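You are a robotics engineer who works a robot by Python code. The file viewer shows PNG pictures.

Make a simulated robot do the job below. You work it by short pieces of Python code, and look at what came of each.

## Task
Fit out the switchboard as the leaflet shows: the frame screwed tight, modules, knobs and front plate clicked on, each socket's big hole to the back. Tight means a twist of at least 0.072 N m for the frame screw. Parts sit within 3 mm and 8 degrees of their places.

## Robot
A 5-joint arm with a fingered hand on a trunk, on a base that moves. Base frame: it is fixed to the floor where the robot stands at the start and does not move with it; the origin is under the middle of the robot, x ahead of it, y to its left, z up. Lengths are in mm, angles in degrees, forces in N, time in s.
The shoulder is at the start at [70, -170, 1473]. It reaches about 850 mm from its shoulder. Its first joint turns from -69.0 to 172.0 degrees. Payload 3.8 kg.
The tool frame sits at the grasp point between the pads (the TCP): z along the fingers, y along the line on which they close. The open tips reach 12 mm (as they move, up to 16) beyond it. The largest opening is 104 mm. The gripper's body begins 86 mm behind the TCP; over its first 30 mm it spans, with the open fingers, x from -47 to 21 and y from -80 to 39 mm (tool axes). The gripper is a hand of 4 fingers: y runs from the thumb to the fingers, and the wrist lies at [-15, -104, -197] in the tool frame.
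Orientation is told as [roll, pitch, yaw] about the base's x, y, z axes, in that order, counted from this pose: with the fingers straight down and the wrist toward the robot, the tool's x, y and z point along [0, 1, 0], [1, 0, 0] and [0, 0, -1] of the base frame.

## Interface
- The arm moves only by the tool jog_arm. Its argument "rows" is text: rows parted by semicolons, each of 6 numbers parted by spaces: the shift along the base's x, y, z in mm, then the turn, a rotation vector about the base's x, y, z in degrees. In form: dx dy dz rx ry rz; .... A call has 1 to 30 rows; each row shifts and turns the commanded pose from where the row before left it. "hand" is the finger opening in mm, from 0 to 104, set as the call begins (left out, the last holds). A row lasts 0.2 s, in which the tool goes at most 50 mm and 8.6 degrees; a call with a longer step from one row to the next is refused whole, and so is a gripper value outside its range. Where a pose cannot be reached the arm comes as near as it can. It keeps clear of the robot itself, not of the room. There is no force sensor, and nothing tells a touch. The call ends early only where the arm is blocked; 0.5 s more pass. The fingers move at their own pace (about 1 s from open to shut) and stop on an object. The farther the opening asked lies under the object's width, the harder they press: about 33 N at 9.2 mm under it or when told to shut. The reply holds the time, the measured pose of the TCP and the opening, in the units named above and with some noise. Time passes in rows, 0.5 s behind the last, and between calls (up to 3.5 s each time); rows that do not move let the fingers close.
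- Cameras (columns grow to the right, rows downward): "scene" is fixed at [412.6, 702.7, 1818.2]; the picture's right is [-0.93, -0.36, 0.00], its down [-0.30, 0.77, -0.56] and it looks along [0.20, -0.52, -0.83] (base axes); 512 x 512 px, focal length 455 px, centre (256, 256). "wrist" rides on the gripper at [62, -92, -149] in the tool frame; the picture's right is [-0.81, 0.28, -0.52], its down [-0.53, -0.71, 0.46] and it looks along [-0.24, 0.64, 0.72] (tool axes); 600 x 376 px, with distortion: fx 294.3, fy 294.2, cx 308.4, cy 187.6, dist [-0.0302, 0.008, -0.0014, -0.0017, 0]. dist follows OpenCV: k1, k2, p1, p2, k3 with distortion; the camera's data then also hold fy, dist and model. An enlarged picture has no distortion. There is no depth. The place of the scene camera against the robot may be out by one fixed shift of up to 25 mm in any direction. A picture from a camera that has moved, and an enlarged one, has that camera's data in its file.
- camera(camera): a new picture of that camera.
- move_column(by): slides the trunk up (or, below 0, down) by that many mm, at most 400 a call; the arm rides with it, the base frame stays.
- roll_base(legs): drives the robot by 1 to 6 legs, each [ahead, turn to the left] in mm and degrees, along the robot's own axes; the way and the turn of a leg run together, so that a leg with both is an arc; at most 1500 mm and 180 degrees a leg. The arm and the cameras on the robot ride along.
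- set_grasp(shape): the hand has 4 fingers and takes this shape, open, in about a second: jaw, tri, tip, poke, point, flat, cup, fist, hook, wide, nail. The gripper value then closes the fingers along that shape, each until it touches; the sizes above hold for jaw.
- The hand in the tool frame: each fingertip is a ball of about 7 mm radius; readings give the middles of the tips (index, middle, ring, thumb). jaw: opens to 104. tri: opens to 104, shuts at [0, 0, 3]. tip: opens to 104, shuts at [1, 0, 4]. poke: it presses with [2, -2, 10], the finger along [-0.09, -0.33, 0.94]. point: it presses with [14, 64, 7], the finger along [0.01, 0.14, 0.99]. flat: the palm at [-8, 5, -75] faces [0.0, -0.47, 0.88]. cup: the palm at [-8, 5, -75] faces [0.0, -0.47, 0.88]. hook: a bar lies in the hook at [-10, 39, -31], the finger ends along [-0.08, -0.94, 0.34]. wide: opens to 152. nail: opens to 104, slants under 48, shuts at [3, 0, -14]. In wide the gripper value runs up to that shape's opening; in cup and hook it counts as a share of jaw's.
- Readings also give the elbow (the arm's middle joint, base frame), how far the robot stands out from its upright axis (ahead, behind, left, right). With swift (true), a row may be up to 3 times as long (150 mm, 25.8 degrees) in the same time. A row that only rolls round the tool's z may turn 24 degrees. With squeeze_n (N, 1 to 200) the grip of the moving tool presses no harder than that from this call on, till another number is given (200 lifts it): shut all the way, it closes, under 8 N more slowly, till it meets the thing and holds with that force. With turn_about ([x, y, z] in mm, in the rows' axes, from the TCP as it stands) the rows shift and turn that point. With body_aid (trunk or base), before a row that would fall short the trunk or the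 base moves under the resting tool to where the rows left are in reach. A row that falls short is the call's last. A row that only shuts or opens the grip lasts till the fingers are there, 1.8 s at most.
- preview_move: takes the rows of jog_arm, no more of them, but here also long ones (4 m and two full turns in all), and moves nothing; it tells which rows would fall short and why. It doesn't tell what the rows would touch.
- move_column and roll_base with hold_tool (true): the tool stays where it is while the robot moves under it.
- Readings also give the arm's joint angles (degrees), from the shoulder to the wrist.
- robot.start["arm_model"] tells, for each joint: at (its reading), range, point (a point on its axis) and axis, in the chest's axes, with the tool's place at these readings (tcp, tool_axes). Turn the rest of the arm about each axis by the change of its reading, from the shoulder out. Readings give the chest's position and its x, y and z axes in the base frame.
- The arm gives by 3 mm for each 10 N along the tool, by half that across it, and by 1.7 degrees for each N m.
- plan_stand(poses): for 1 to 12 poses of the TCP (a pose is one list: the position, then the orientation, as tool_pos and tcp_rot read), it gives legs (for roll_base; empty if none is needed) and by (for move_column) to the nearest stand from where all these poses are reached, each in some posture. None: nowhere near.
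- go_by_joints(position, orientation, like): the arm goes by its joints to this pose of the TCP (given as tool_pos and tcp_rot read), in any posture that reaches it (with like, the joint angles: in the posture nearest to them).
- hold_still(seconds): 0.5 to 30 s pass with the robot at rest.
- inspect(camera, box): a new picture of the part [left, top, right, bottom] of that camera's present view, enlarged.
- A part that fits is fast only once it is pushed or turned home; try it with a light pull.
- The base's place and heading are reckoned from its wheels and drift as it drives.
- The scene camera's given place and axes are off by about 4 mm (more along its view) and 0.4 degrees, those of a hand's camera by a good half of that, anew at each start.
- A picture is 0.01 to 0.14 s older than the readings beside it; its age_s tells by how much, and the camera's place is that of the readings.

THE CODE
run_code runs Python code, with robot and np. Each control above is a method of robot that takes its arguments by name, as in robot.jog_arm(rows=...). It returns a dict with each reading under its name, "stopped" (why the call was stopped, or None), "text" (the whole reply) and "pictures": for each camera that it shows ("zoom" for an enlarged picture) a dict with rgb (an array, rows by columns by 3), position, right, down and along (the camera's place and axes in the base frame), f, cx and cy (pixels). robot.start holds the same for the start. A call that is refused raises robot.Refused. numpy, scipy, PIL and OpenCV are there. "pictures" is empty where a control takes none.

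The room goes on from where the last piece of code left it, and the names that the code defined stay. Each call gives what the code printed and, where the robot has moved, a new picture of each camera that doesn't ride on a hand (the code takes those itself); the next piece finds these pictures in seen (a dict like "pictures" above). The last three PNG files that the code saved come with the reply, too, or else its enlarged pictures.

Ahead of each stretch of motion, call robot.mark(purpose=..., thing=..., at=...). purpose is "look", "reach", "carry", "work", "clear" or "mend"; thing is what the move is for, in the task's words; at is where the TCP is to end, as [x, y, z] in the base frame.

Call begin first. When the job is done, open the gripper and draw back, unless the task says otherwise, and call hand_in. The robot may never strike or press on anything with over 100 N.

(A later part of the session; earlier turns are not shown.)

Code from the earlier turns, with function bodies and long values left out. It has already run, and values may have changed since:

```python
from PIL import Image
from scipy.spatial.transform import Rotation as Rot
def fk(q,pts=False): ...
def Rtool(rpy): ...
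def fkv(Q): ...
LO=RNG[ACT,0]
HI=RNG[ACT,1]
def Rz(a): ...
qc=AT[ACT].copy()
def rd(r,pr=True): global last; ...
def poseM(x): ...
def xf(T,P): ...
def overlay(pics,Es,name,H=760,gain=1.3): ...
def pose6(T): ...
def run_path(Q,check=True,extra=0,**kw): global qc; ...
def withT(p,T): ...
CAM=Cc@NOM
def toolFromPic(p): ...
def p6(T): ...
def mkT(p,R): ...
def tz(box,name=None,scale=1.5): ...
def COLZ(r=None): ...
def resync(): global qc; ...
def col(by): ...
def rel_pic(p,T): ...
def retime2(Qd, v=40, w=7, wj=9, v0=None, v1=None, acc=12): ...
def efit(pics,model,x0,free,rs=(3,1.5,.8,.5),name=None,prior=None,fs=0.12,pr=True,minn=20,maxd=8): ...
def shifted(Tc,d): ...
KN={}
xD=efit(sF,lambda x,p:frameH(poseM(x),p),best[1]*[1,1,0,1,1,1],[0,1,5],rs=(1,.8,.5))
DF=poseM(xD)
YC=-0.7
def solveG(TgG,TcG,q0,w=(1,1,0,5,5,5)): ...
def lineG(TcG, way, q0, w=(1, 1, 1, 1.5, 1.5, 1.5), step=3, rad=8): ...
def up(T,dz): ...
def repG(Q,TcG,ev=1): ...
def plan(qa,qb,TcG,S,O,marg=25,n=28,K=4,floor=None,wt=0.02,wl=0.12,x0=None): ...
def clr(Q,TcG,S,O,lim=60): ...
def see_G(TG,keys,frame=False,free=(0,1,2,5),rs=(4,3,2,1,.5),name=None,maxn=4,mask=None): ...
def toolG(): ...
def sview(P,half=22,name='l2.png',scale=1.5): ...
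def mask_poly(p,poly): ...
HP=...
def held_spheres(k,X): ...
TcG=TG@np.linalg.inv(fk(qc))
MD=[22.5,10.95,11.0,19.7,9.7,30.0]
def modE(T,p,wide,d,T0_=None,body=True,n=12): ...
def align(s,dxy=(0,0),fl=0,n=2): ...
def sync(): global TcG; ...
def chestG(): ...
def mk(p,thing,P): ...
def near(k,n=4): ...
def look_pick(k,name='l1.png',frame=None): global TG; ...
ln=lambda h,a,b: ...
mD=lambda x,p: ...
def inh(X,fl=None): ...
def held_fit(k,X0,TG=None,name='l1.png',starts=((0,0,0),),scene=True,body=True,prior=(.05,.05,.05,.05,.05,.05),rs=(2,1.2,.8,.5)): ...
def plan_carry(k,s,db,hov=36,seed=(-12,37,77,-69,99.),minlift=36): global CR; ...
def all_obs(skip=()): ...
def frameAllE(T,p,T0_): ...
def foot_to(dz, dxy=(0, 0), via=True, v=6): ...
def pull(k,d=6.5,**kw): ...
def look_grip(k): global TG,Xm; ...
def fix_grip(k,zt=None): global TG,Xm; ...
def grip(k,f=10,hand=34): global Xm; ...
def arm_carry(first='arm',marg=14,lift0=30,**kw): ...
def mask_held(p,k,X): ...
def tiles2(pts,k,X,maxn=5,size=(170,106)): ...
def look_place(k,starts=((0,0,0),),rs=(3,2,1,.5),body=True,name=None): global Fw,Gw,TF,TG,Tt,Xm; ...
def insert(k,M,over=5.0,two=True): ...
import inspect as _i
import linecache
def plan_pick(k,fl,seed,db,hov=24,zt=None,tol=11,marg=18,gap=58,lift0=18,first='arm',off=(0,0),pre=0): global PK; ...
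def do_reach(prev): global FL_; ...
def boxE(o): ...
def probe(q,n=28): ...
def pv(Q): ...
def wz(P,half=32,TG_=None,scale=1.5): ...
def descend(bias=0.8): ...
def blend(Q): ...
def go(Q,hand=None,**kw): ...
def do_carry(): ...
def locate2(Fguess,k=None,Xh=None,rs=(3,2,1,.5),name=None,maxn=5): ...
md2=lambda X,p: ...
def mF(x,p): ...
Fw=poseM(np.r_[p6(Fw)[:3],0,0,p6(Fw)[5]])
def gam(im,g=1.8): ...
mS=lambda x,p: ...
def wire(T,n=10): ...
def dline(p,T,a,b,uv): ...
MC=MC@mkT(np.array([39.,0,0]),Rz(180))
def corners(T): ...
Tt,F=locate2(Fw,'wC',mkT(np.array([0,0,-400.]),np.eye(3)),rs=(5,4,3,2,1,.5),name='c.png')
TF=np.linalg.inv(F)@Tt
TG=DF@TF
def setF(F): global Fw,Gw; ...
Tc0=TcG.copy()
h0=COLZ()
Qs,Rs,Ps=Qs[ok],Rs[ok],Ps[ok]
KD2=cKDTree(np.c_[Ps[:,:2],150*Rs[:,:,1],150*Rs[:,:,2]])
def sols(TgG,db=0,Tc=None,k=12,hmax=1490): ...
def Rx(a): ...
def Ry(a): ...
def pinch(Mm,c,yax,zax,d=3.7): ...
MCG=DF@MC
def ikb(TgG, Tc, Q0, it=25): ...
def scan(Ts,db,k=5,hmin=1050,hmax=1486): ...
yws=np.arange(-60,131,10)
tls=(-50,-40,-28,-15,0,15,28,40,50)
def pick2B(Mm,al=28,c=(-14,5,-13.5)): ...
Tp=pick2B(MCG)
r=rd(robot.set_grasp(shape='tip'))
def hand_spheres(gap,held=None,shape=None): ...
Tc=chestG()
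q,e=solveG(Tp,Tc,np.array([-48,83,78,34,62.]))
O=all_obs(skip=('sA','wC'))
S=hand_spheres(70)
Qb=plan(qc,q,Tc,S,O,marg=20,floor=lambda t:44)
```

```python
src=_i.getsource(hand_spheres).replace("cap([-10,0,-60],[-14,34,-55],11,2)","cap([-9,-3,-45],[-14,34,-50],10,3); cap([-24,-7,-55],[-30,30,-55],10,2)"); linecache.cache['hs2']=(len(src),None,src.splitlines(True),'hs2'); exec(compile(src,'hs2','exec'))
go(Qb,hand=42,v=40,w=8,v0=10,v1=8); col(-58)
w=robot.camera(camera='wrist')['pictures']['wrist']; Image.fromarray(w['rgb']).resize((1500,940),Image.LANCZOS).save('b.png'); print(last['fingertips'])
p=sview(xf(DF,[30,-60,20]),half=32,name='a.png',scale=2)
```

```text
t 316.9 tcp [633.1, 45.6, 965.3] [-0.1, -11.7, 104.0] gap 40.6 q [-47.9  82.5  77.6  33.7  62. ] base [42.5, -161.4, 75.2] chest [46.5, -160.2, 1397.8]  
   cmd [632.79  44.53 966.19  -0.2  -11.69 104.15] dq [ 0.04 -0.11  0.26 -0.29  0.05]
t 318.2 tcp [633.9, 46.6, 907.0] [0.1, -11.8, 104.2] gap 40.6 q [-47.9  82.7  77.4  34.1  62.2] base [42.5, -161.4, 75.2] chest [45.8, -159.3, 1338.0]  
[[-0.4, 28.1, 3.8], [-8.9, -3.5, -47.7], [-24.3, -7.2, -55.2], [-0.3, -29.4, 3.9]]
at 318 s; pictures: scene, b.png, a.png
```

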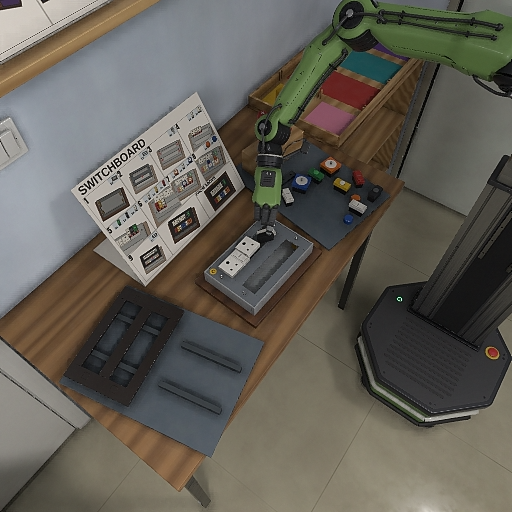

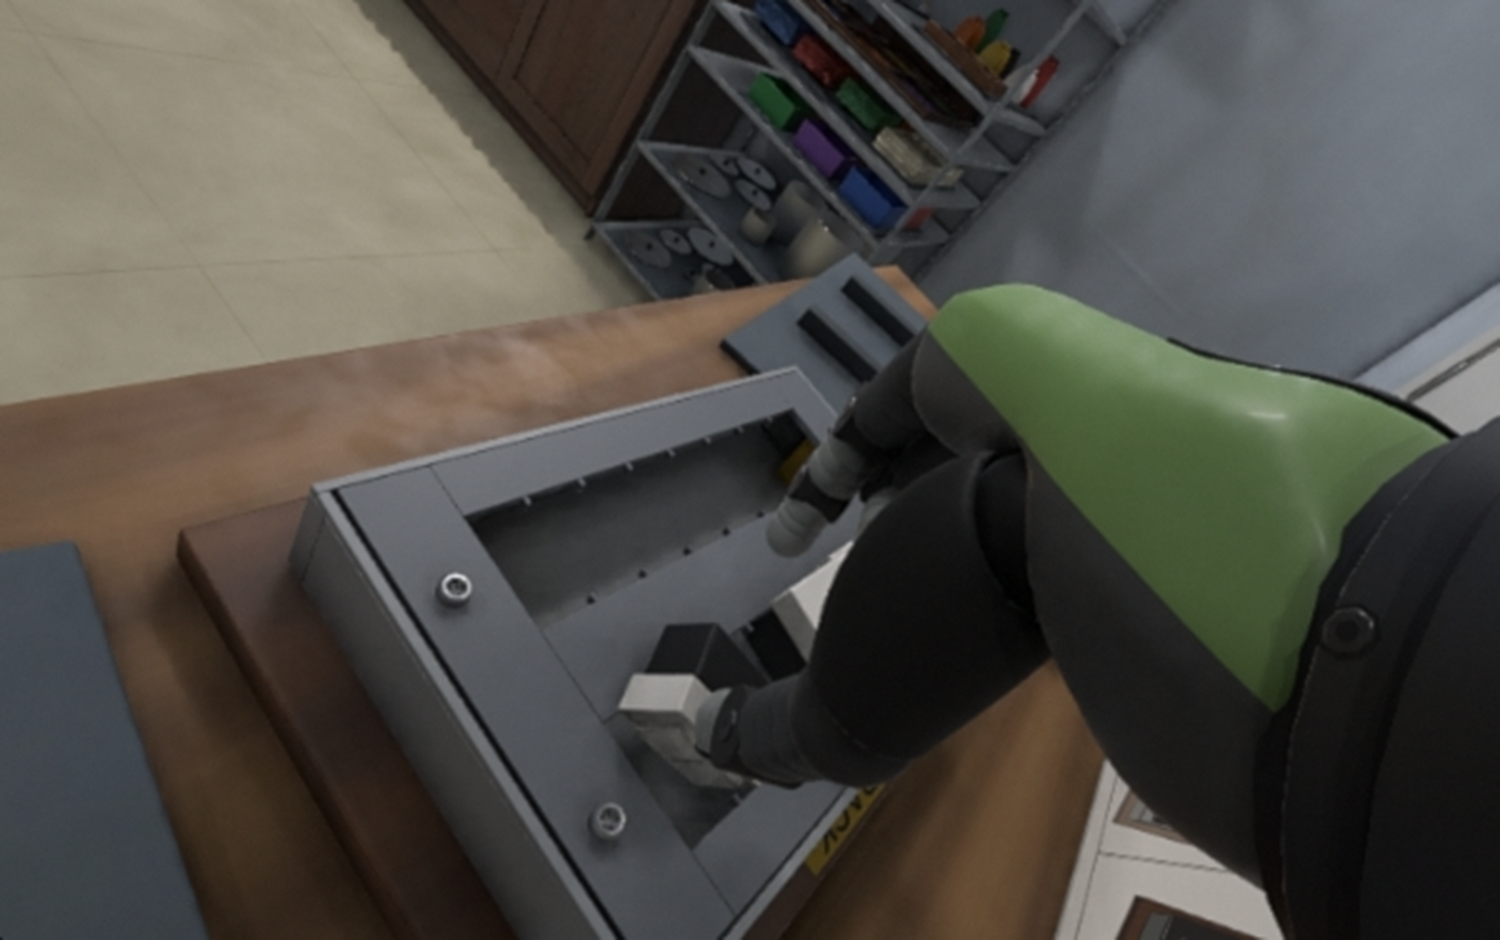

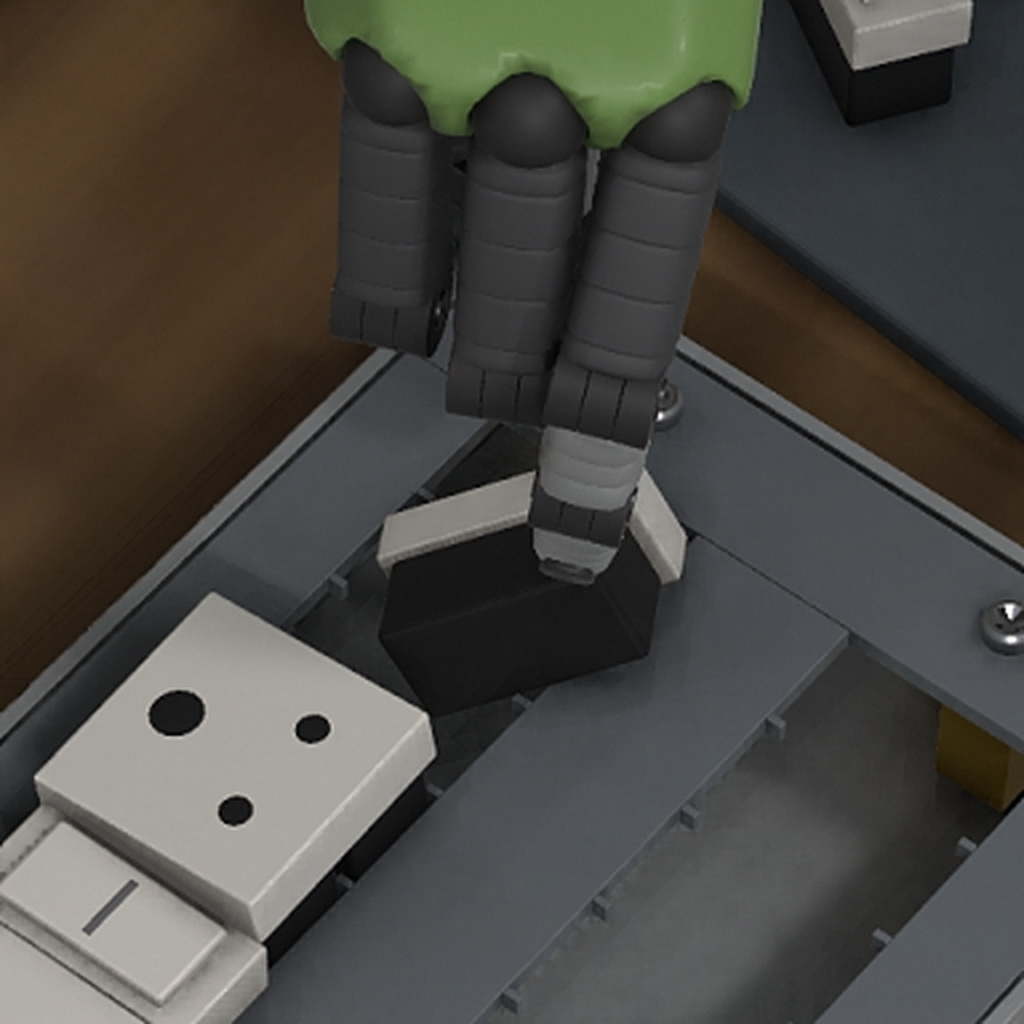

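```python
NOH=mkT(np.array([0,0,-400.]),np.eye(3))
def look_F(rs=(5,4,3,2,1,.5),name=None,k='wC',X=None):
    global Tt,TF,TG
    Tt,F=locate2(Fw,k,NOH if X is None else X,rs=rs,name=name); TF=np.linalg.inv(F)@Tt; TG=DF@TF; setF(F); print('TF',pose6(TF))
look_F(name='c.png')
def fit_free(M0,pics,rs=(2,1.5,1,.6,.4),name='a.png',free=range(6)):
    md=lambda x,p:modE(M0@poseM(x),p,False,MD,T0_=M0,body=True,n=16); x=efit(pics,md,np.zeros(6),free,rs=rs); overlay(pics[:2],[md(x,p) for p in pics[:2]],name,H=620,gain=1.7); return M0@poseM(x)
pC=rel_pic(sview(xf(DF,[28,-62,8]),half=16,name=None,scale=1.5),DF); zC=withT(mask_poly(tz([225,235,330,325],None,1.5),HP),TF@CAM)
MC2=fit_free(MC,[pC,zC]); print(p6(MC),p6(MC2))
```

```text
frame fit [ 0.03 -0.36  0.2   0.12  0.25  0.01] inl 203 sd [0.02 0.04 0.07 0.03 0.04 0.02]
TF [ 20.63 -67.11  52.61   0.1  -11.64 121.26]
fit [ 0.21 -0.31  0.16 -0.87 -1.36 -1.97] n 269 inl 177 rms 0.098 sd [0.03 0.05 0.04 0.2  0.15 0.17]
[ 36.   -72.75   2.52 103.19  27.25  37.44] [ 36.08 -72.79   2.13 101.83  29.48  36.43]
at 318 s; pictures: c.png, a.png
```

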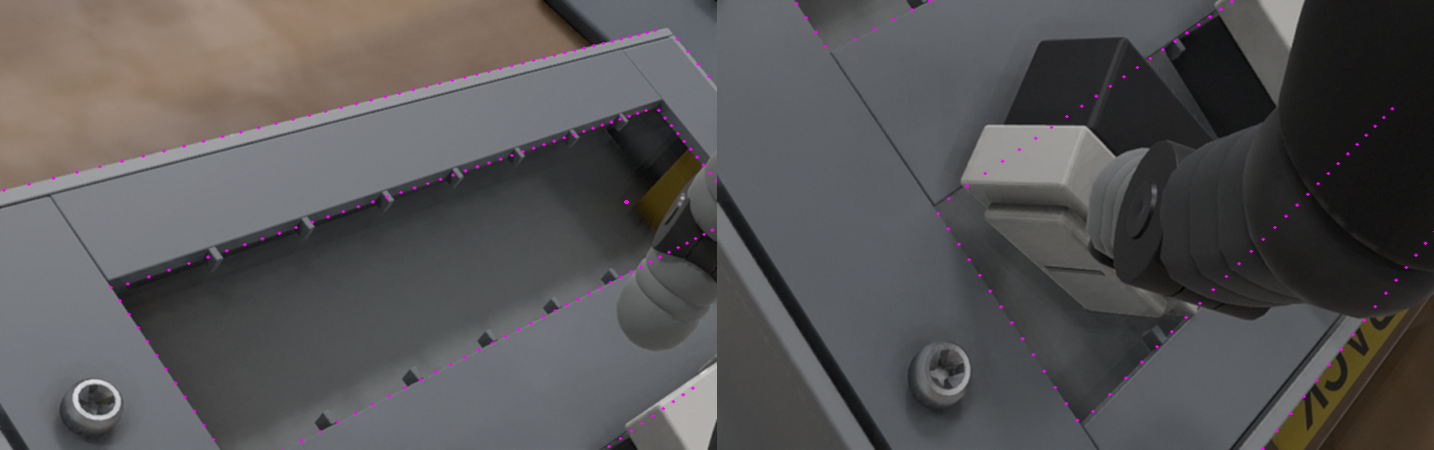

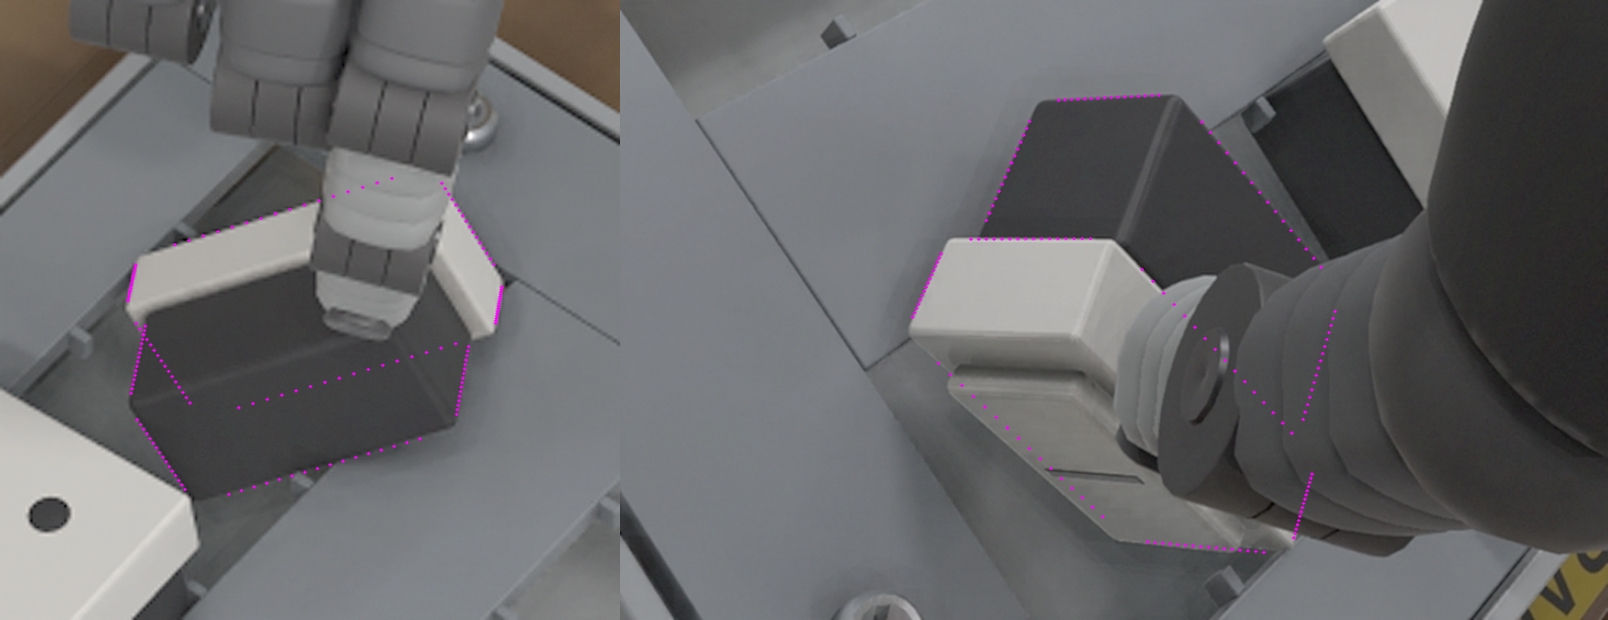

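```python
MC=MC2; MCG=DF@MC; PC=np.array([-.35,-.65,3.85])
def report(TFx,M=None):
    M=MC if M is None else M; tips=xf(TFx,np.array(last['fingertips'])[[0,3]]); print('tips F',tips.round(1),'\n in module',xf(np.linalg.inv(M),tips).round(1))
Pg=xf(MC,[-14,5,-13.5]); d=Pg-xf(TF,PC); print('move',d); report(mkT(d,np.eye(3))@TF); print('axes in module',(MC[:3,:3].T@TF[:3,:3]).T.round(2))
```

```text
move [  1.21  -1.17 -33.01]
tips F [[  7.5 -43.9  21.5]
 [ 36.6 -92.1   9.8]] 
 in module [[-14.6   5.5 -42.2]
 [-13.4   4.5  15.2]]
axes in module [[-0.87 -0.5   0.01]
 [-0.02  0.01 -1.  ]
 [ 0.5  -0.87 -0.02]]
at 318 s; pictures: none, as the robot has not moved
```

```python
def nudge(dG,R=None,v=5):
    sync(); A=TcG@fk(qc); B=A.copy(); B[:3,3]+=dG
    if R is not None: B[:3,:3]=R
    Qd=lineG(TcG,[B],qc,step=.7,rad=1); print('end',pose6(TcG@fk(Qd[-1]))); run_path(retime2(Qd,v=v,w=3,v0=4,v1=3))
nudge(DF[:3,:3]@np.r_[d[:2],-3]); col(-29.5); look_F(rs=(3,2,1,.5)); report(TF)
zC=withT(mask_poly(tz([235,195,365,277],None,1.5),HP),TF@CAM); pC=rel_pic(sview(xf(DF,[24,-66,12]),half=18,name=None,scale=1.5),DF); overlay([pC,zC],[modE(MC,p,False,MD,n=16) for p in(pC,zC)],'a.png',H=620,gain=1.7)
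```

```text
end [ 11.13 -74.66  49.95  -0.33 -11.59 117.92]
t 318.7 tcp [632.2, 44.9, 903.6] [-0.4, -11.5, 103.7] gap 40.6 q [-48.   82.3  77.9  32.9  61.8] base [42.5, -161.4, 75.2] chest [46.2, -159.4, 1338.0]  
   cmd [632.3   44.55 904.48  -0.4  -11.73 103.87] dq [-0.13  0.09  0.42 -0.62  0.14]
t 319.7 tcp [631.7, 44.4, 875.5] [-0.4, -11.3, 103.6] gap 40.6 q [-48.   82.3  78.   32.6  61.8] base [42.5, -161.4, 75.2] chest [47.6, -159.1, 1309.4]  
frame fit [ 1.08  1.47 -1.33  0.1  -0.02 -0.02] inl 133 sd [0.05 0.05 0.11 0.08 0.07 0.05]
TF [ 19.75 -70.6   22.87  -0.43 -11.32 120.82]
tips F [[  5.6 -46.1  24.7]
 [ 34.4 -94.5  13.3]] 
 in module [[-18.6   6.9 -41.9]
 [-17.9   6.   15.6]]
at 320 s; pictures: scene, a.png
```

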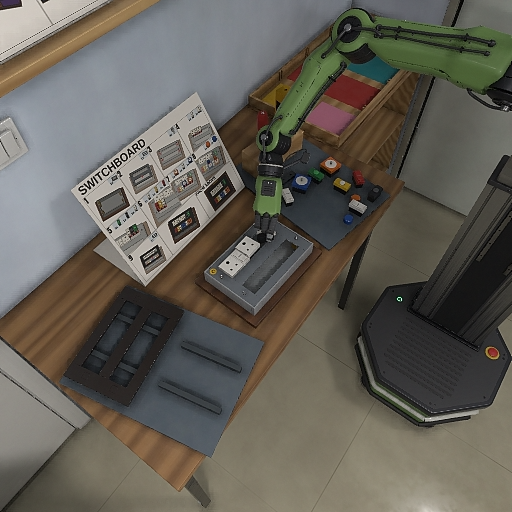

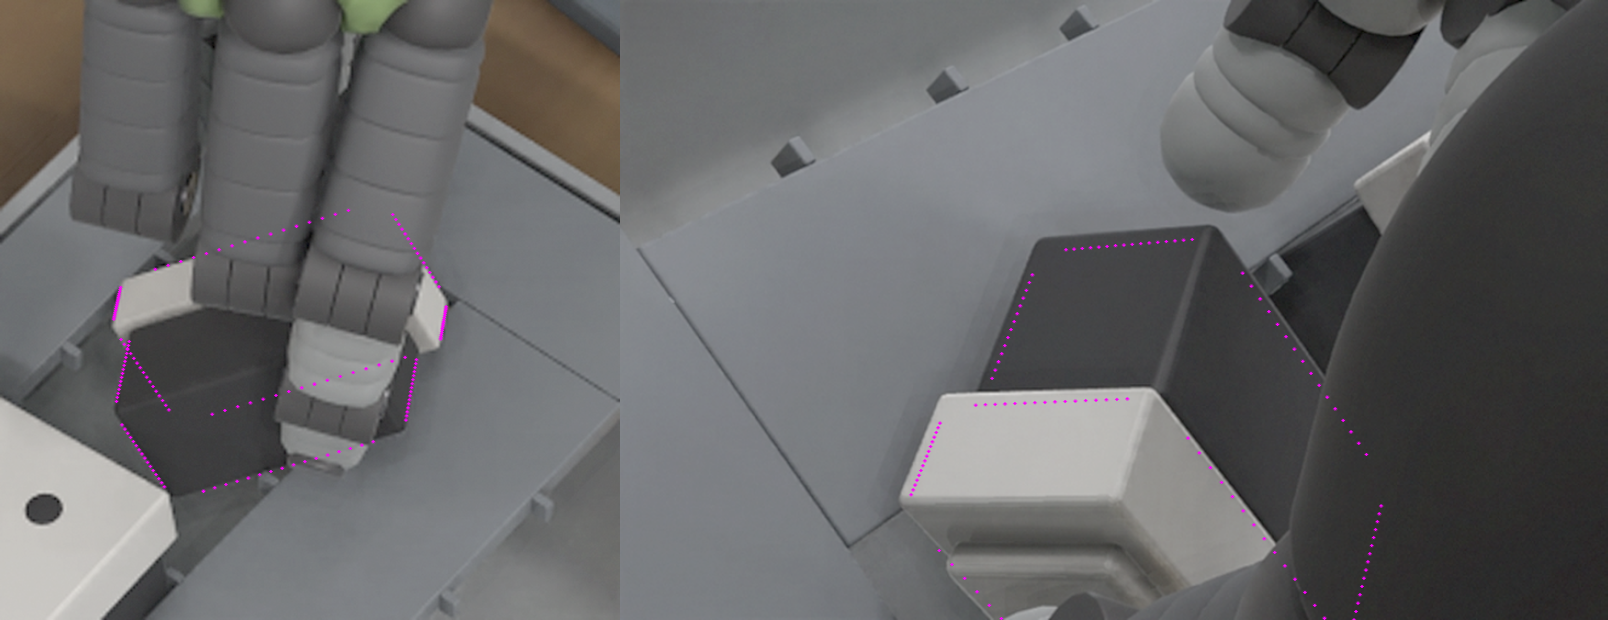

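```python
def tool_fit(TF0,extra,rs=(3,2,1.2,.7,.4),name='a.png',boxes=([235,195,365,277],[215,235,345,317])):
    X=np.linalg.inv(TF0); E=frameAllE(X,{'position':CAM[:3,3],'along':CAM[:3,2]},X); ps=[mask_poly(tz(b,None,1.5),HP) for b in boxes]+tiles2(E[:,:3],'wC',NOH,5); nb=len(boxes)
    C=mkT(TF0[:3,3],np.eye(3)); Ci=np.linalg.inv(C); Xf=lambda x:X@C@poseM(x)@Ci
    md=lambda x,p:extra(Xf(x),p,X) if any(p is a for a in ps[:nb]) else frameAllE(Xf(x),p,X)
    x=efit(ps,md,np.zeros(6),(0,1,2,5),rs=rs,pr=False); x=efit(ps,md,x,range(6),rs=(.6,.4),prior=lambda y:y[3:5]*1.0); overlay([ps[0],ps[nb]],[md(x,p) for p in(ps[0],ps[nb])],name,H=560,gain=1.6); return np.linalg.inv(Xf(x))
TF=tool_fit(TF,lambda T,p,X:modE(T@MC,p,False,MD,T0_=X@MC,n=20)); TG=DF@TF; print(pose6(TF)); report(TF); d=Pg-xf(TF,PC); print(d)
```

```text
fit [-1.41  2.3  -2.17 -0.03  0.05  0.03] n 303 inl 234 rms 0.081 sd [0.02 0.06 0.07 0.04 0.04 0.03]
[ 21.15 -72.9   25.04  -0.49 -11.32 120.81]
tips F [[  7.  -48.4  26.8]
 [ 35.8 -96.8  15.5]] 
 in module [[-19.9   9.2 -39.6]
 [-19.2   8.3  17.9]]
[ 0.64  4.61 -5.45]
at 320 s; pictures: a.png
```

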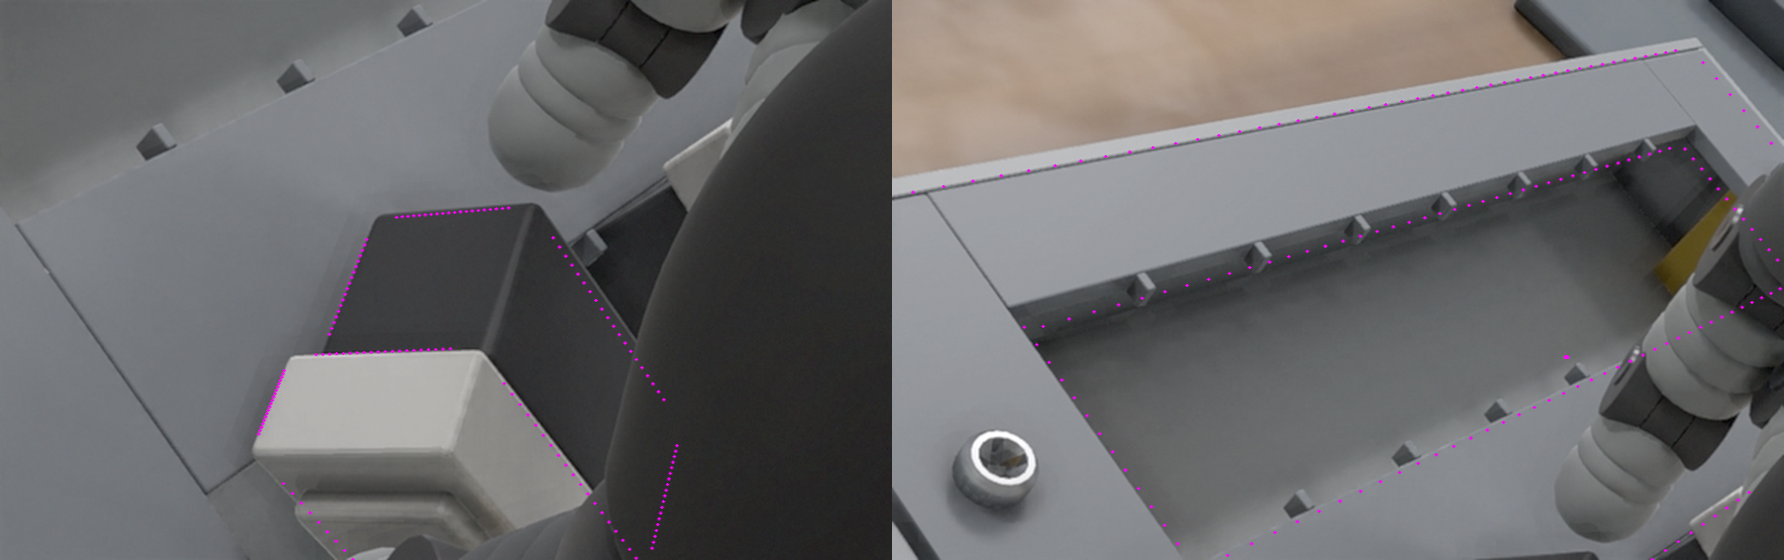

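```python
def tool_fit(TF0,extra,rs=(1.5,1,.7,.4),name='a.png',boxes=([235,195,365,277],[215,235,345,317]),sts=None):
    X=np.linalg.inv(TF0); E=frameAllE(X,{'position':CAM[:3,3],'along':CAM[:3,2]},X); ps=[mask_poly(tz(b,None,1.5),HP) for b in boxes]+tiles2(E[:,:3],'wC',NOH,5); nb=len(boxes)
    C=mkT(TF0[:3,3],np.eye(3)); Ci=np.linalg.inv(C); Xf=lambda x:X@C@poseM(x)@Ci
    md=lambda x,p:extra(Xf(x),p,X) if any(p is a for a in ps[:nb]) else frameAllE(Xf(x),p,X)
    u=TF0[:3,:3]@(-CAM[:3,3]/np.linalg.norm(CAM[:3,3])); res=[]
    for d in ([u*s for s in(0,-2,2,-4,4)]+[np.array(a,float) for a in((1.5,0,0),(-1.5,0,0),(0,1.5,0),(0,-1.5,0),(0,0,1.5),(0,0,-1.5))] if sts is None else sts):
        try: x=efit(ps,md,np.r_[d,0,0,0],(0,1,2,5),rs=rs,pr=False); x=efit(ps,md,x,range(6),rs=(.6,.4),prior=lambda y:y[3:5]*1.0,pr=False); res.append((efit.n,x))
        except RuntimeError: pass
    res.sort(key=lambda r:-r[0]); print([(n,x[:3].round(1).tolist()) for n,x in res[:6]]); x=res[0][1]
    overlay([ps[0],ps[nb]],[md(x,p) for p in(ps[0],ps[nb])],name,H=560,gain=1.6); return np.linalg.inv(Xf(x))
TF[:3,3]=[20.5,-69,20.6]; TF=tool_fit(TF,lambda T,p,X:modE(T@MC,p,False,MD,T0_=X@MC,n=20)); TG=DF@TF; print(pose6(TF)); report(TF); d=Pg-xf(TF,PC); print(d)
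```

```text
[(326, [-0.1, -0.4, 0.2]), (324, [-0.1, -0.4, 0.2]), (324, [-0.1, -0.4, 0.2]), (324, [-0.1, -0.4, 0.2]), (324, [-0.1, -0.4, 0.2]), (323, [-0.1, -0.4, 0.2])]
[ 20.57 -68.64  20.42  -0.48 -11.26 120.84]
tips F [[  6.4 -44.1  22.2]
 [ 35.2 -92.6  10.9]] 
 in module [[-15.8   5.5 -42.7]
 [-15.1   4.6  14.8]]
[ 1.23  0.36 -0.83]
at 320 s; pictures: a.png
```

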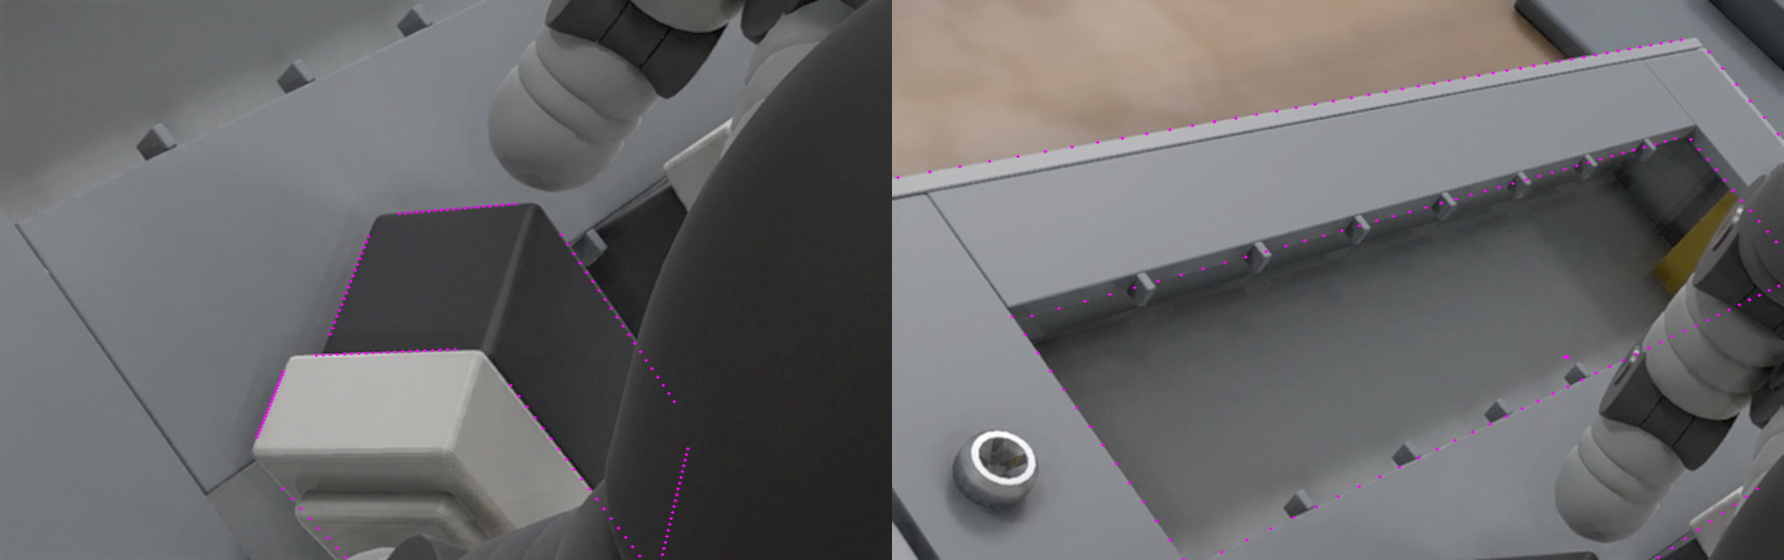

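```python
Tt=toolFromPic(robot.camera(camera='wrist')['pictures']['wrist']); setF(Tt@np.linalg.inv(TF))
d=xf(MC,[-12.5,4.3,-13.5])-xf(TF,PC); print(d); nudge(DF[:3,:3]@d); TF[:3,3]+=d
TF=tool_fit(TF,lambda T,p,X:modE(T@MC,p,False,MD,T0_=X@MC,n=20)); TG=DF@TF; report(TF)
```

```text
[ 1.92  1.05 -2.17]
end [ 11.74 -74.14  18.79  -1.12 -11.21 117.37]
t 320.4 tcp [634.2, 44.6, 873.9] [-1.2, -11.4, 103.3] gap 40.5 q [-47.7  81.8  78.1  31.8  61.1] base [42.5, -161.5, 75.2] chest [48.0, -159.1, 1309.3]  
   cmd [635.14  45.48 873.01  -1.16 -11.34 103.22] dq [ 0.08 -0.12 -0.03  0.09 -0.29]
[(290, [-0.4, -0.3, 0.9]), (289, [-0.4, -0.3, 0.9]), (281, [-0.4, -0.5, 1.0]), (280, [-0.4, -0.5, 1.0]), (264, [-1.1, 2.7, -2.2]), (260, [-1.1, 2.7, -2.2])]
tips F [[  8.8 -42.7  19. ]
 [ 37.6 -91.3   8. ]] 
 in module [[-11.9   4.2 -42.1]
 [-11.4   3.5  15.4]]
at 320 s; pictures: scene, a.png
```

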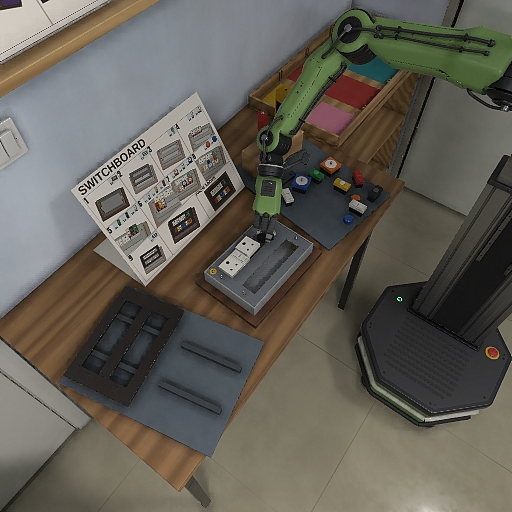

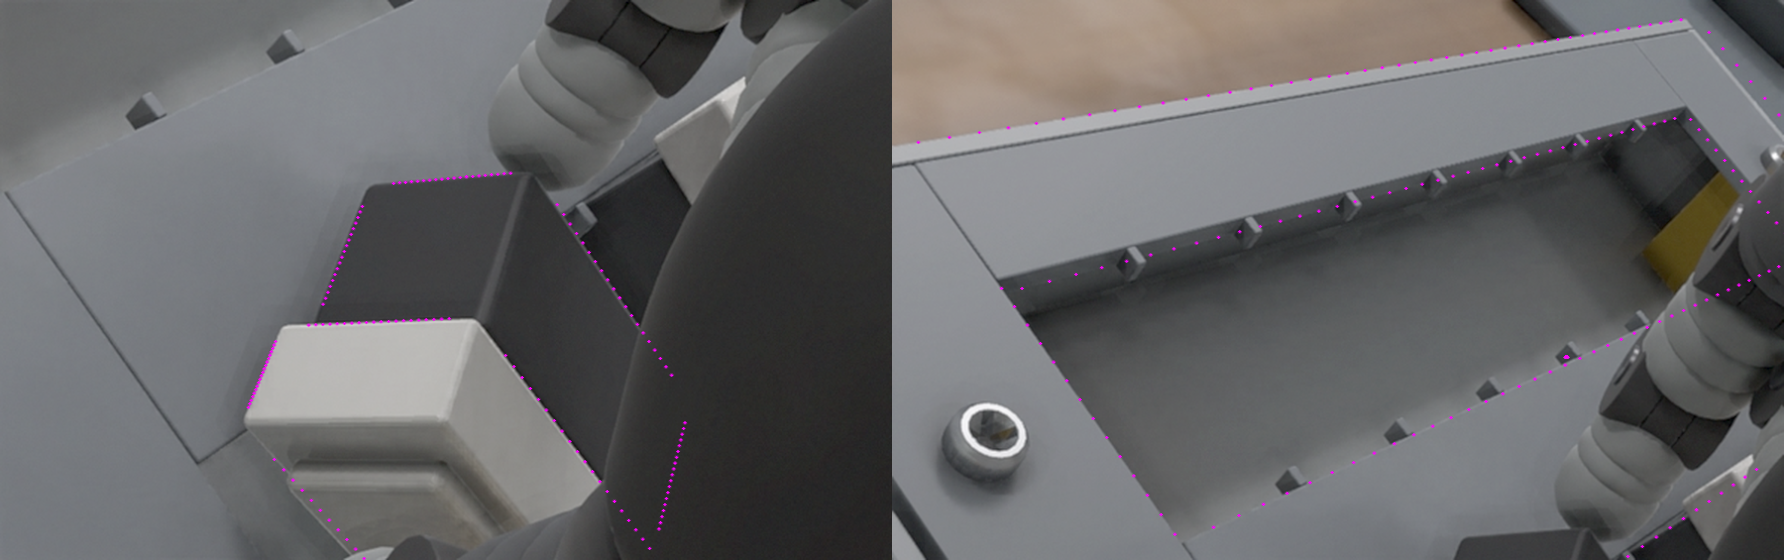

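```python
r=rd(robot.jog_arm(rows='0 0 0 0 0 0',hand=24,squeeze_n=8)); print(r['fingertips'])
pC=rel_pic(sview(xf(DF,[26,-64,10]),half=18,name=None,scale=1.5),DF); zC=withT(mask_poly(tz([235,195,365,277],None,1.5),HP),TF@CAM)
MC3=fit_free(MC,[pC,zC],rs=(3,2,1.2,.7,.4)); print(p6(MC),p6(MC3))
```

```text
t 321.7 tcp [634.1, 44.8, 874.0] [-1.2, -11.5, 103.3] gap 28.8 q [-47.7  81.7  78.1  31.8  61.1] base [42.5, -161.5, 75.2] chest [47.9, -159.1, 1309.3]  
[[-0.1, 20.2, 4.5], [-8.8, -3.6, -52.8], [-25.6, -7.2, -59.6], [-0.1, -22.8, 3.4]]
fit [-0.15 -0.1   0.38 -0.27 -0.28 -0.89] n 231 inl 161 rms 0.100 sd [0.04 0.06 0.05 0.21 0.16 0.18]
[ 36.08 -72.79   2.13 101.83  29.48  36.43] [ 36.11 -73.21   2.05 101.5   30.41  36.32]
at 322 s; pictures: scene, a.png
```

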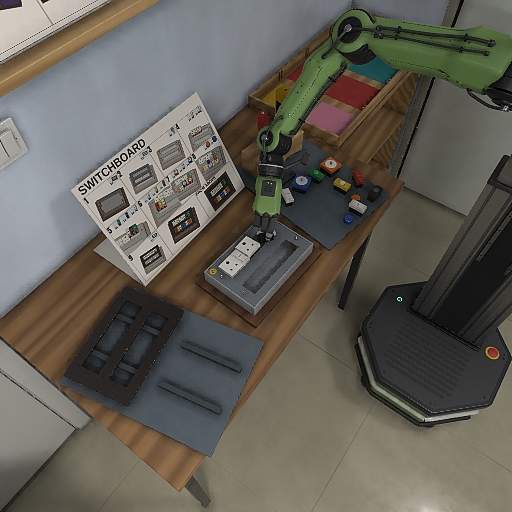

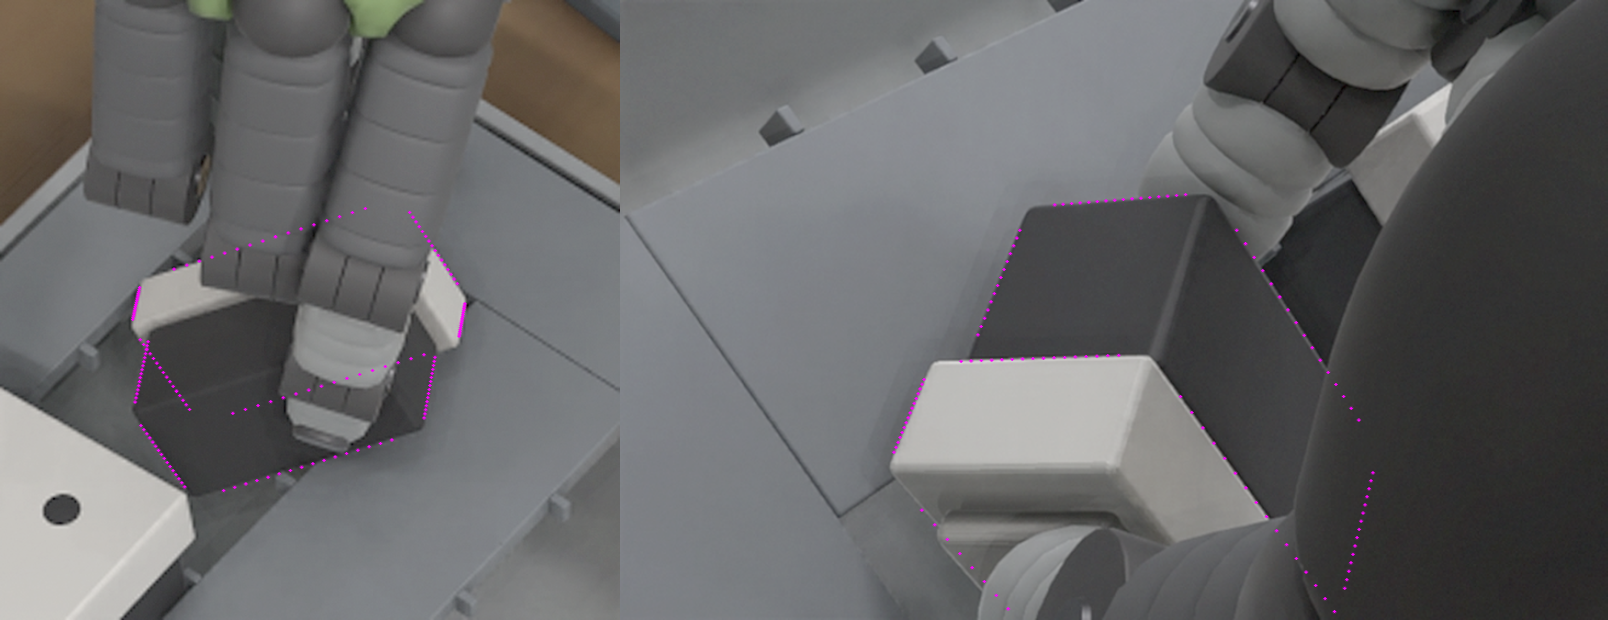

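```python
Xc=np.linalg.inv(TF)@MC3; sync(); Tc0=TcG.copy(); h0=COLZ()
def side_pose(P,nyaw,zmat=-45.8):
    # module on its side: cap normal toward nyaw, +y up; P = centre of the cap's middle
    n=np.array([np.cos(np.radians(nyaw)),np.sin(np.radians(nyaw)),0]); y=np.array([0,0,1.]); R=np.c_[np.cross(y,n),y,n]; return mkT(np.r_[P[0],P[1],zmat+10.95]+5.5*n,R)
def flipT(Ms,t1):
    # pinch on the cap's ends, hand leaning t1 toward the cap's face; tool y = -x of the module or +x
    a=np.radians(t1); return [pinch(Ms,[0,0,-5],[s,0,0],[0,-np.cos(a),-np.sin(a)]) for s in(1,-1)]
for P in((-30,-235),(-25,-220),(-45,-225)):
  for ny in(-60,-50,-40,-30):
    Ms=side_pose(P,ny); Ts=[Ms@np.linalg.inv(Xc)]+flipT(Ms,45); Q_,h_,m_=scan(Ts,0)
    print(P,ny,[(pose6(T)[3:].round(0).tolist(),int(h),int(m)) for T,h,m in zip(Ts,h_,m_) if m>=0])
```

```text
(-30, -235) -60 [([-32.0, -1.0, 121.0], 1484, 28)]
(-30, -235) -50 [([-32.0, -1.0, 131.0], 1434, 18), ([45.0, 0.0, 40.0], 1466, 30)]
(-30, -235) -40 [([-32.0, -1.0, 141.0], 1401, 12), ([45.0, 0.0, 50.0], 1414, 29)]
(-30, -235) -30 [([-32.0, -1.0, 151.0], 1376, 8), ([45.0, 0.0, 60.0], 1369, 21)]
(-25, -220) -60 [([-32.0, -1.0, 121.0], 1473, 28)]
(-25, -220) -50 [([-32.0, -1.0, 131.0], 1426, 19), ([45.0, 0.0, 40.0], 1460, 33)]
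(-25, -220) -40 [([-32.0, -1.0, 141.0], 1395, 13), ([45.0, 0.0, 50.0], 1408, 29)]
(-25, -220) -30 [([-32.0, -1.0, 151.0], 1371, 8), ([45.0, 0.0, 60.0], 1363, 22)]
(-45, -225) -60 [([-32.0, -1.0, 121.0], 1484, 28)]
(-45, -225) -50 [([-32.0, -1.0, 131.0], 1431, 18), ([45.0, 0.0, 40.0], 1474, 32)]
(-45, -225) -40 [([-32.0, -1.0, 141.0], 1398, 12), ([45.0, 0.0, 50.0], 1419, 29)]
(-45, -225) -30 [([-32.0, -1.0, 151.0], 1374, 7), ([45.0, 0.0, 60.0], 1372, 21)]
at 322 s; pictures: none, as the robot has not moved
```

```python
Ms=side_pose((-35,-228),-40); Tsd=Ms@np.linalg.inv(Xc); mk('mend','white switch to the mat',Tsd[:3,3])
col(110)
def fit_inhand(X0,TGx=None,rs=(3,2,1.2,.7,.4),name='a.png',boxes=([235,195,365,277],[225,225,355,307])):
    ps=[mask_poly(tz(b,None,1.5),HP) for b in boxes]
    if TGx is not None: ps=[ps[0],rel_pic(sview(xf(TGx@X0,[0,0,-14]),half=18,name=None,scale=1.3),TGx),ps[1]]
    return fit_free(X0,ps,rs=rs,name=name)
X2=fit_inhand(Xc); print(p6(np.linalg.inv(Xc)@X2))
p=sview(xf(DF,[30,-60,60]),half=45,name='b.png',scale=1.5)
```

```text
t 323.5 tcp [634.3, 42.8, 982.7] [-1.2, -11.5, 103.3] gap 28.6 q [-47.8  81.6  78.1  31.7  60.9] base [42.5, -161.5, 75.2] chest [46.9, -158.8, 1422.0]  
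fit [ 1.48 -1.36 -1.27  0.09  0.27 -0.72] n 155 inl 141 rms 0.047 sd [0.3  0.25 0.27 0.15 0.19 0.27]
[ 1.48 -1.36 -1.27  0.09  0.27 -0.72]
at 323 s; pictures: scene, a.png, b.png
```

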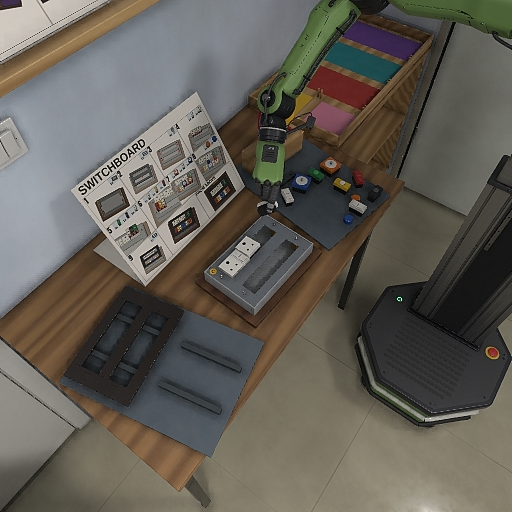

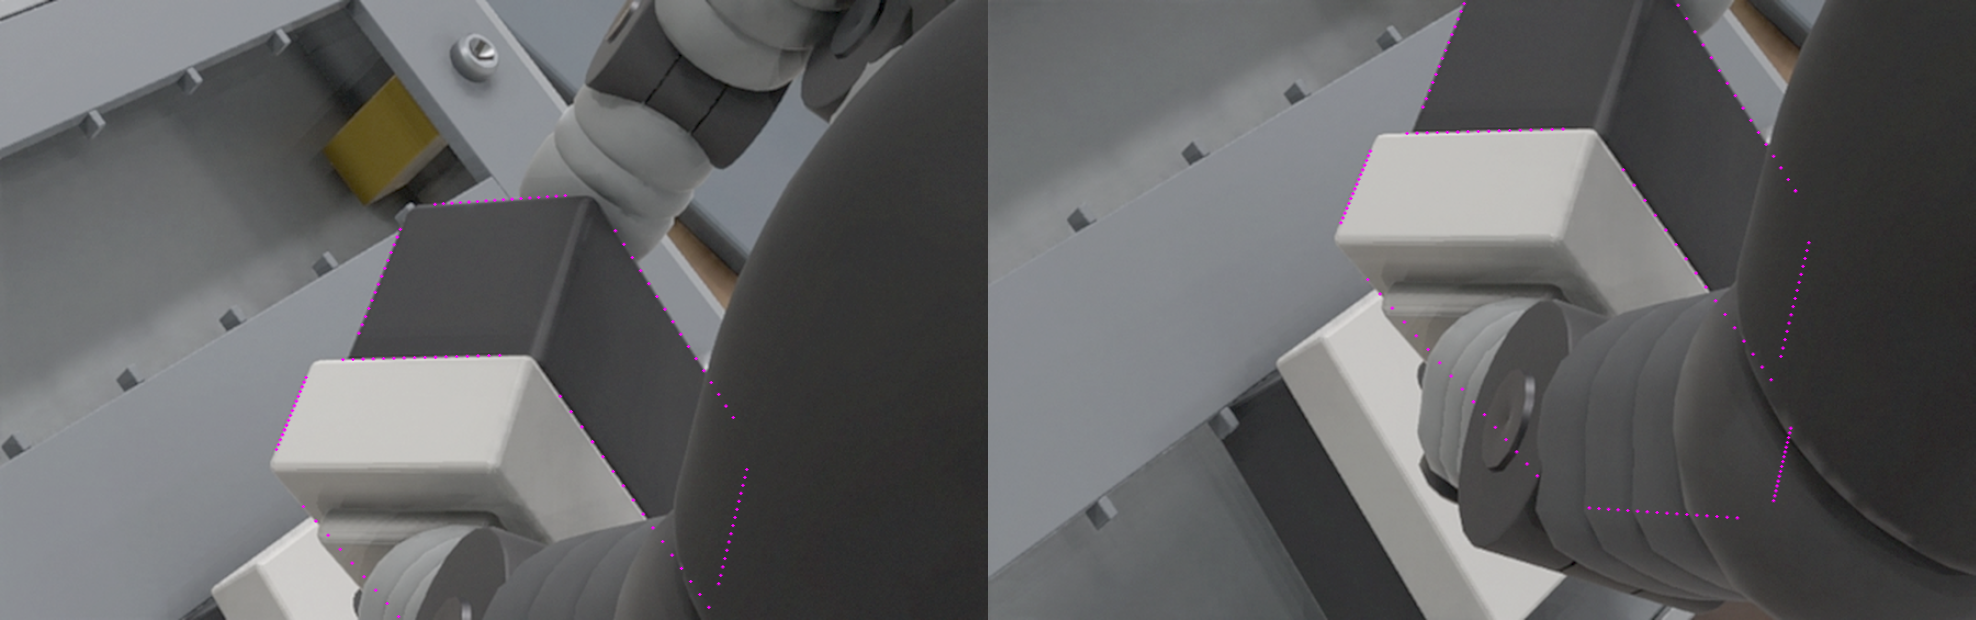

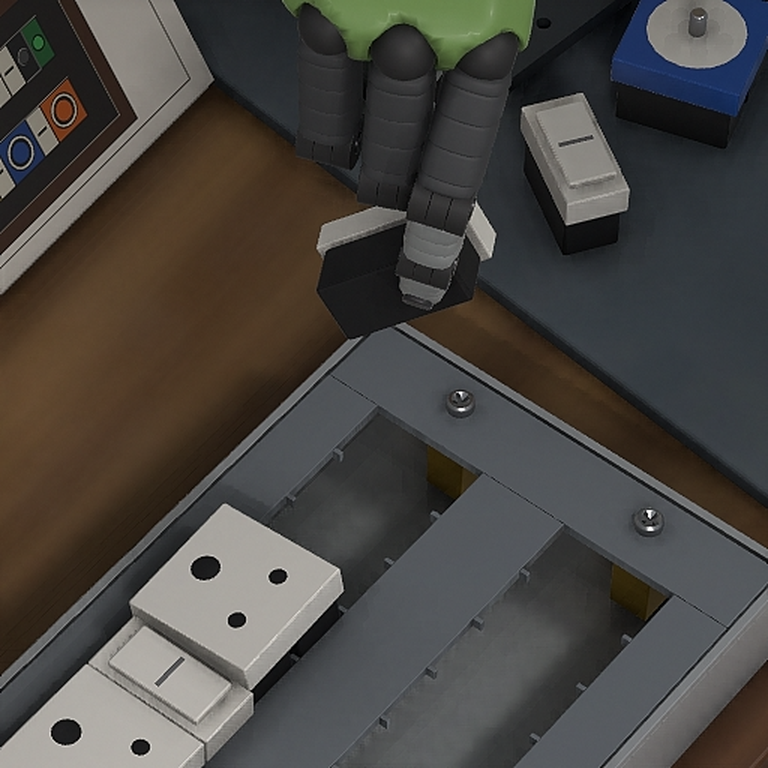

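```python
TG=toolG(); sync(); print(pose6(TG))
def obs2():
    O=all_obs(skip=('sA','wC')); O['sA']=([*xf(DF,[38,1,11])],[24,24,12],xD[5])
    for k in KN: O[k]=([KN[k][0],KN[k][1],-39.5],[13,13,7],0)
    return O
Tc0=TcG.copy(); h0=COLZ(); Q_,h_,m_=scan([Tsd],0); print(Q_,h_,m_); qsd=Q_[0]
O=obs2(); S=hand_spheres(33,held_spheres('wC',Xc)); Qb=plan(qc,qsd,TcG,S,O,marg=20,wt=0); repG(Qb,TcG,10); clr(Qb,TcG,S,O,40); clr([qsd],up(TcG,h_[0]-h0),S,O,40); print(pv(retime2(Qb,v=35,w=7,v0=8,v1=7)))
```

```text
[ 12.63 -74.68 126.97  -1.19 -11.37 117.4 ]
[[-53.76  51.22  83.56  22.55  -6.65]] [1398.13] [12.24]
[-48.  82.  78.  32.  61.] [ 13. -75. 127.] [ -1.2 -11.4 117.4]
[-49.  78.  79.  31.  53.] [   3. -100.  105.] [ -4.1 -11.4 121.4]
[-51.  74.  80.  31.  44.] [  -7. -124.   85.] [ -7.4 -11.3 125. ]
[-52.  70.  81.  30.  36.] [ -16. -146.   66.] [-11.1 -10.8 128.2]
[-53.  66.  82.  29.  27.] [ -24. -167.   49.] [-15.2  -9.9 131.1]
[-53.  63.  83.  27.  19.] [ -31. -185.   34.] [-19.4  -8.5 133.9]
[-53.  59.  83.  26.  10.] [ -38. -202.   20.] [-23.6  -6.5 136.4]
[-54.  55.  83.  24.   2.] [ -44. -218.    7.] [-27.7  -3.9 138.7]
[-54.  51.  84.  23.  -7.] [ -51. -233.   -6.] [-31.5  -0.8 140.8]
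[-54.  51.  84.  23.  -7.] [ -51. -233.   -6.] [-31.5  -0.8 140.8]
{'box': 26, 'table': 20}
{'table': -1}
every row is in reach
at 323 s; pictures: scene
```

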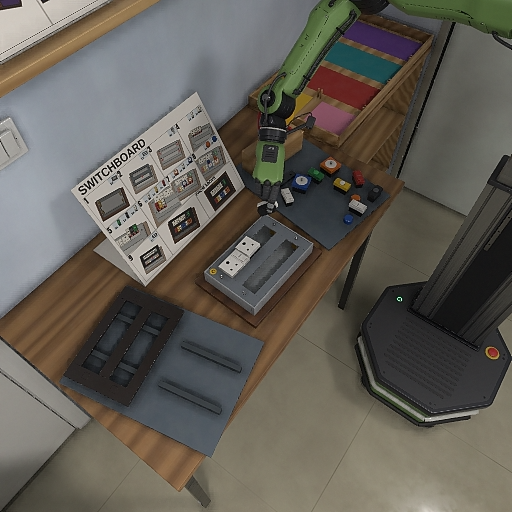

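```python
go(Qb,v=35,w=7,v0=8,v1=7); TG=toolG(); print(pose6(TG)); TGr=TG.copy()
TG=see_G(TG,['kb'][:0]+['wA'],frame=True,rs=(4,3,2,1,.5),name='b.png'); print(pose6(TG))
X2=fit_inhand(Xc,TG,rs=(2,1.2,.7,.4)); print(p6(np.linalg.inv(Xc)@X2)); print(corners(TG@X2))
```

```text
t 326.1 tcp [535.5, -93.6, 849.4] [-31.3, -1.0, 126.7] gap 30.0 q [-53.9  51.7  83.9  22.5  -5.9] base [42.5, -161.4, 75.2] chest [46.6, -160.5, 1419.2]  
   cmd [533.97 -95.32 848.02 -31.67  -0.72 126.72] dq [-0.14  0.48  0.34 -0.05  0.75]
[ -51.05 -230.45   -5.4   -31.14   -0.82  140.85]
fit [-1.21  1.9  -0.68  0.    0.    0.14] n 121 inl 116 rms 0.110 sd [0.03 0.04 0.06 0.02]
[ -49.84 -232.35   -4.73  -31.14   -0.82  140.71]
fit [ 0.4  -0.99 -0.63 -0.2   0.4  -1.08] n 314 inl 233 rms 0.100 sd [0.02 0.04 0.03 0.12 0.1  0.19]
[ 0.4  -0.99 -0.63 -0.2   0.4  -1.08]
{'cap': array([[ -15.7, -212.7,   -2.4],
       [ -24.2, -205.7,   -2.4],
       [ -16. , -213.2,  -24.3],
       [ -24.5, -206.1,  -24.3],
       [ -44.5, -247.3,   -1.2],
       [ -52.9, -240.3,   -1.3],
       [ -44.8, -247.8,  -23.1],
       [ -53.2, -240.7,  -23.2]]), 'body': array([[ -26. , -207.8,   -3.6],
       [ -40.6, -195.7,   -3.6],
       [ -26.3, -208.3,  -23. ],
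       [ -40.9, -196.1,  -23. ],
       [ -51.2, -238.1,   -2.6],
       [ -65.8, -226. ,   -2.6],
       [ -51.4, -238.5,  -22. ],
       [ -66. , -226.4,  -22. ]])}
at 326 s; pictures: scene, b.png, a.png
```

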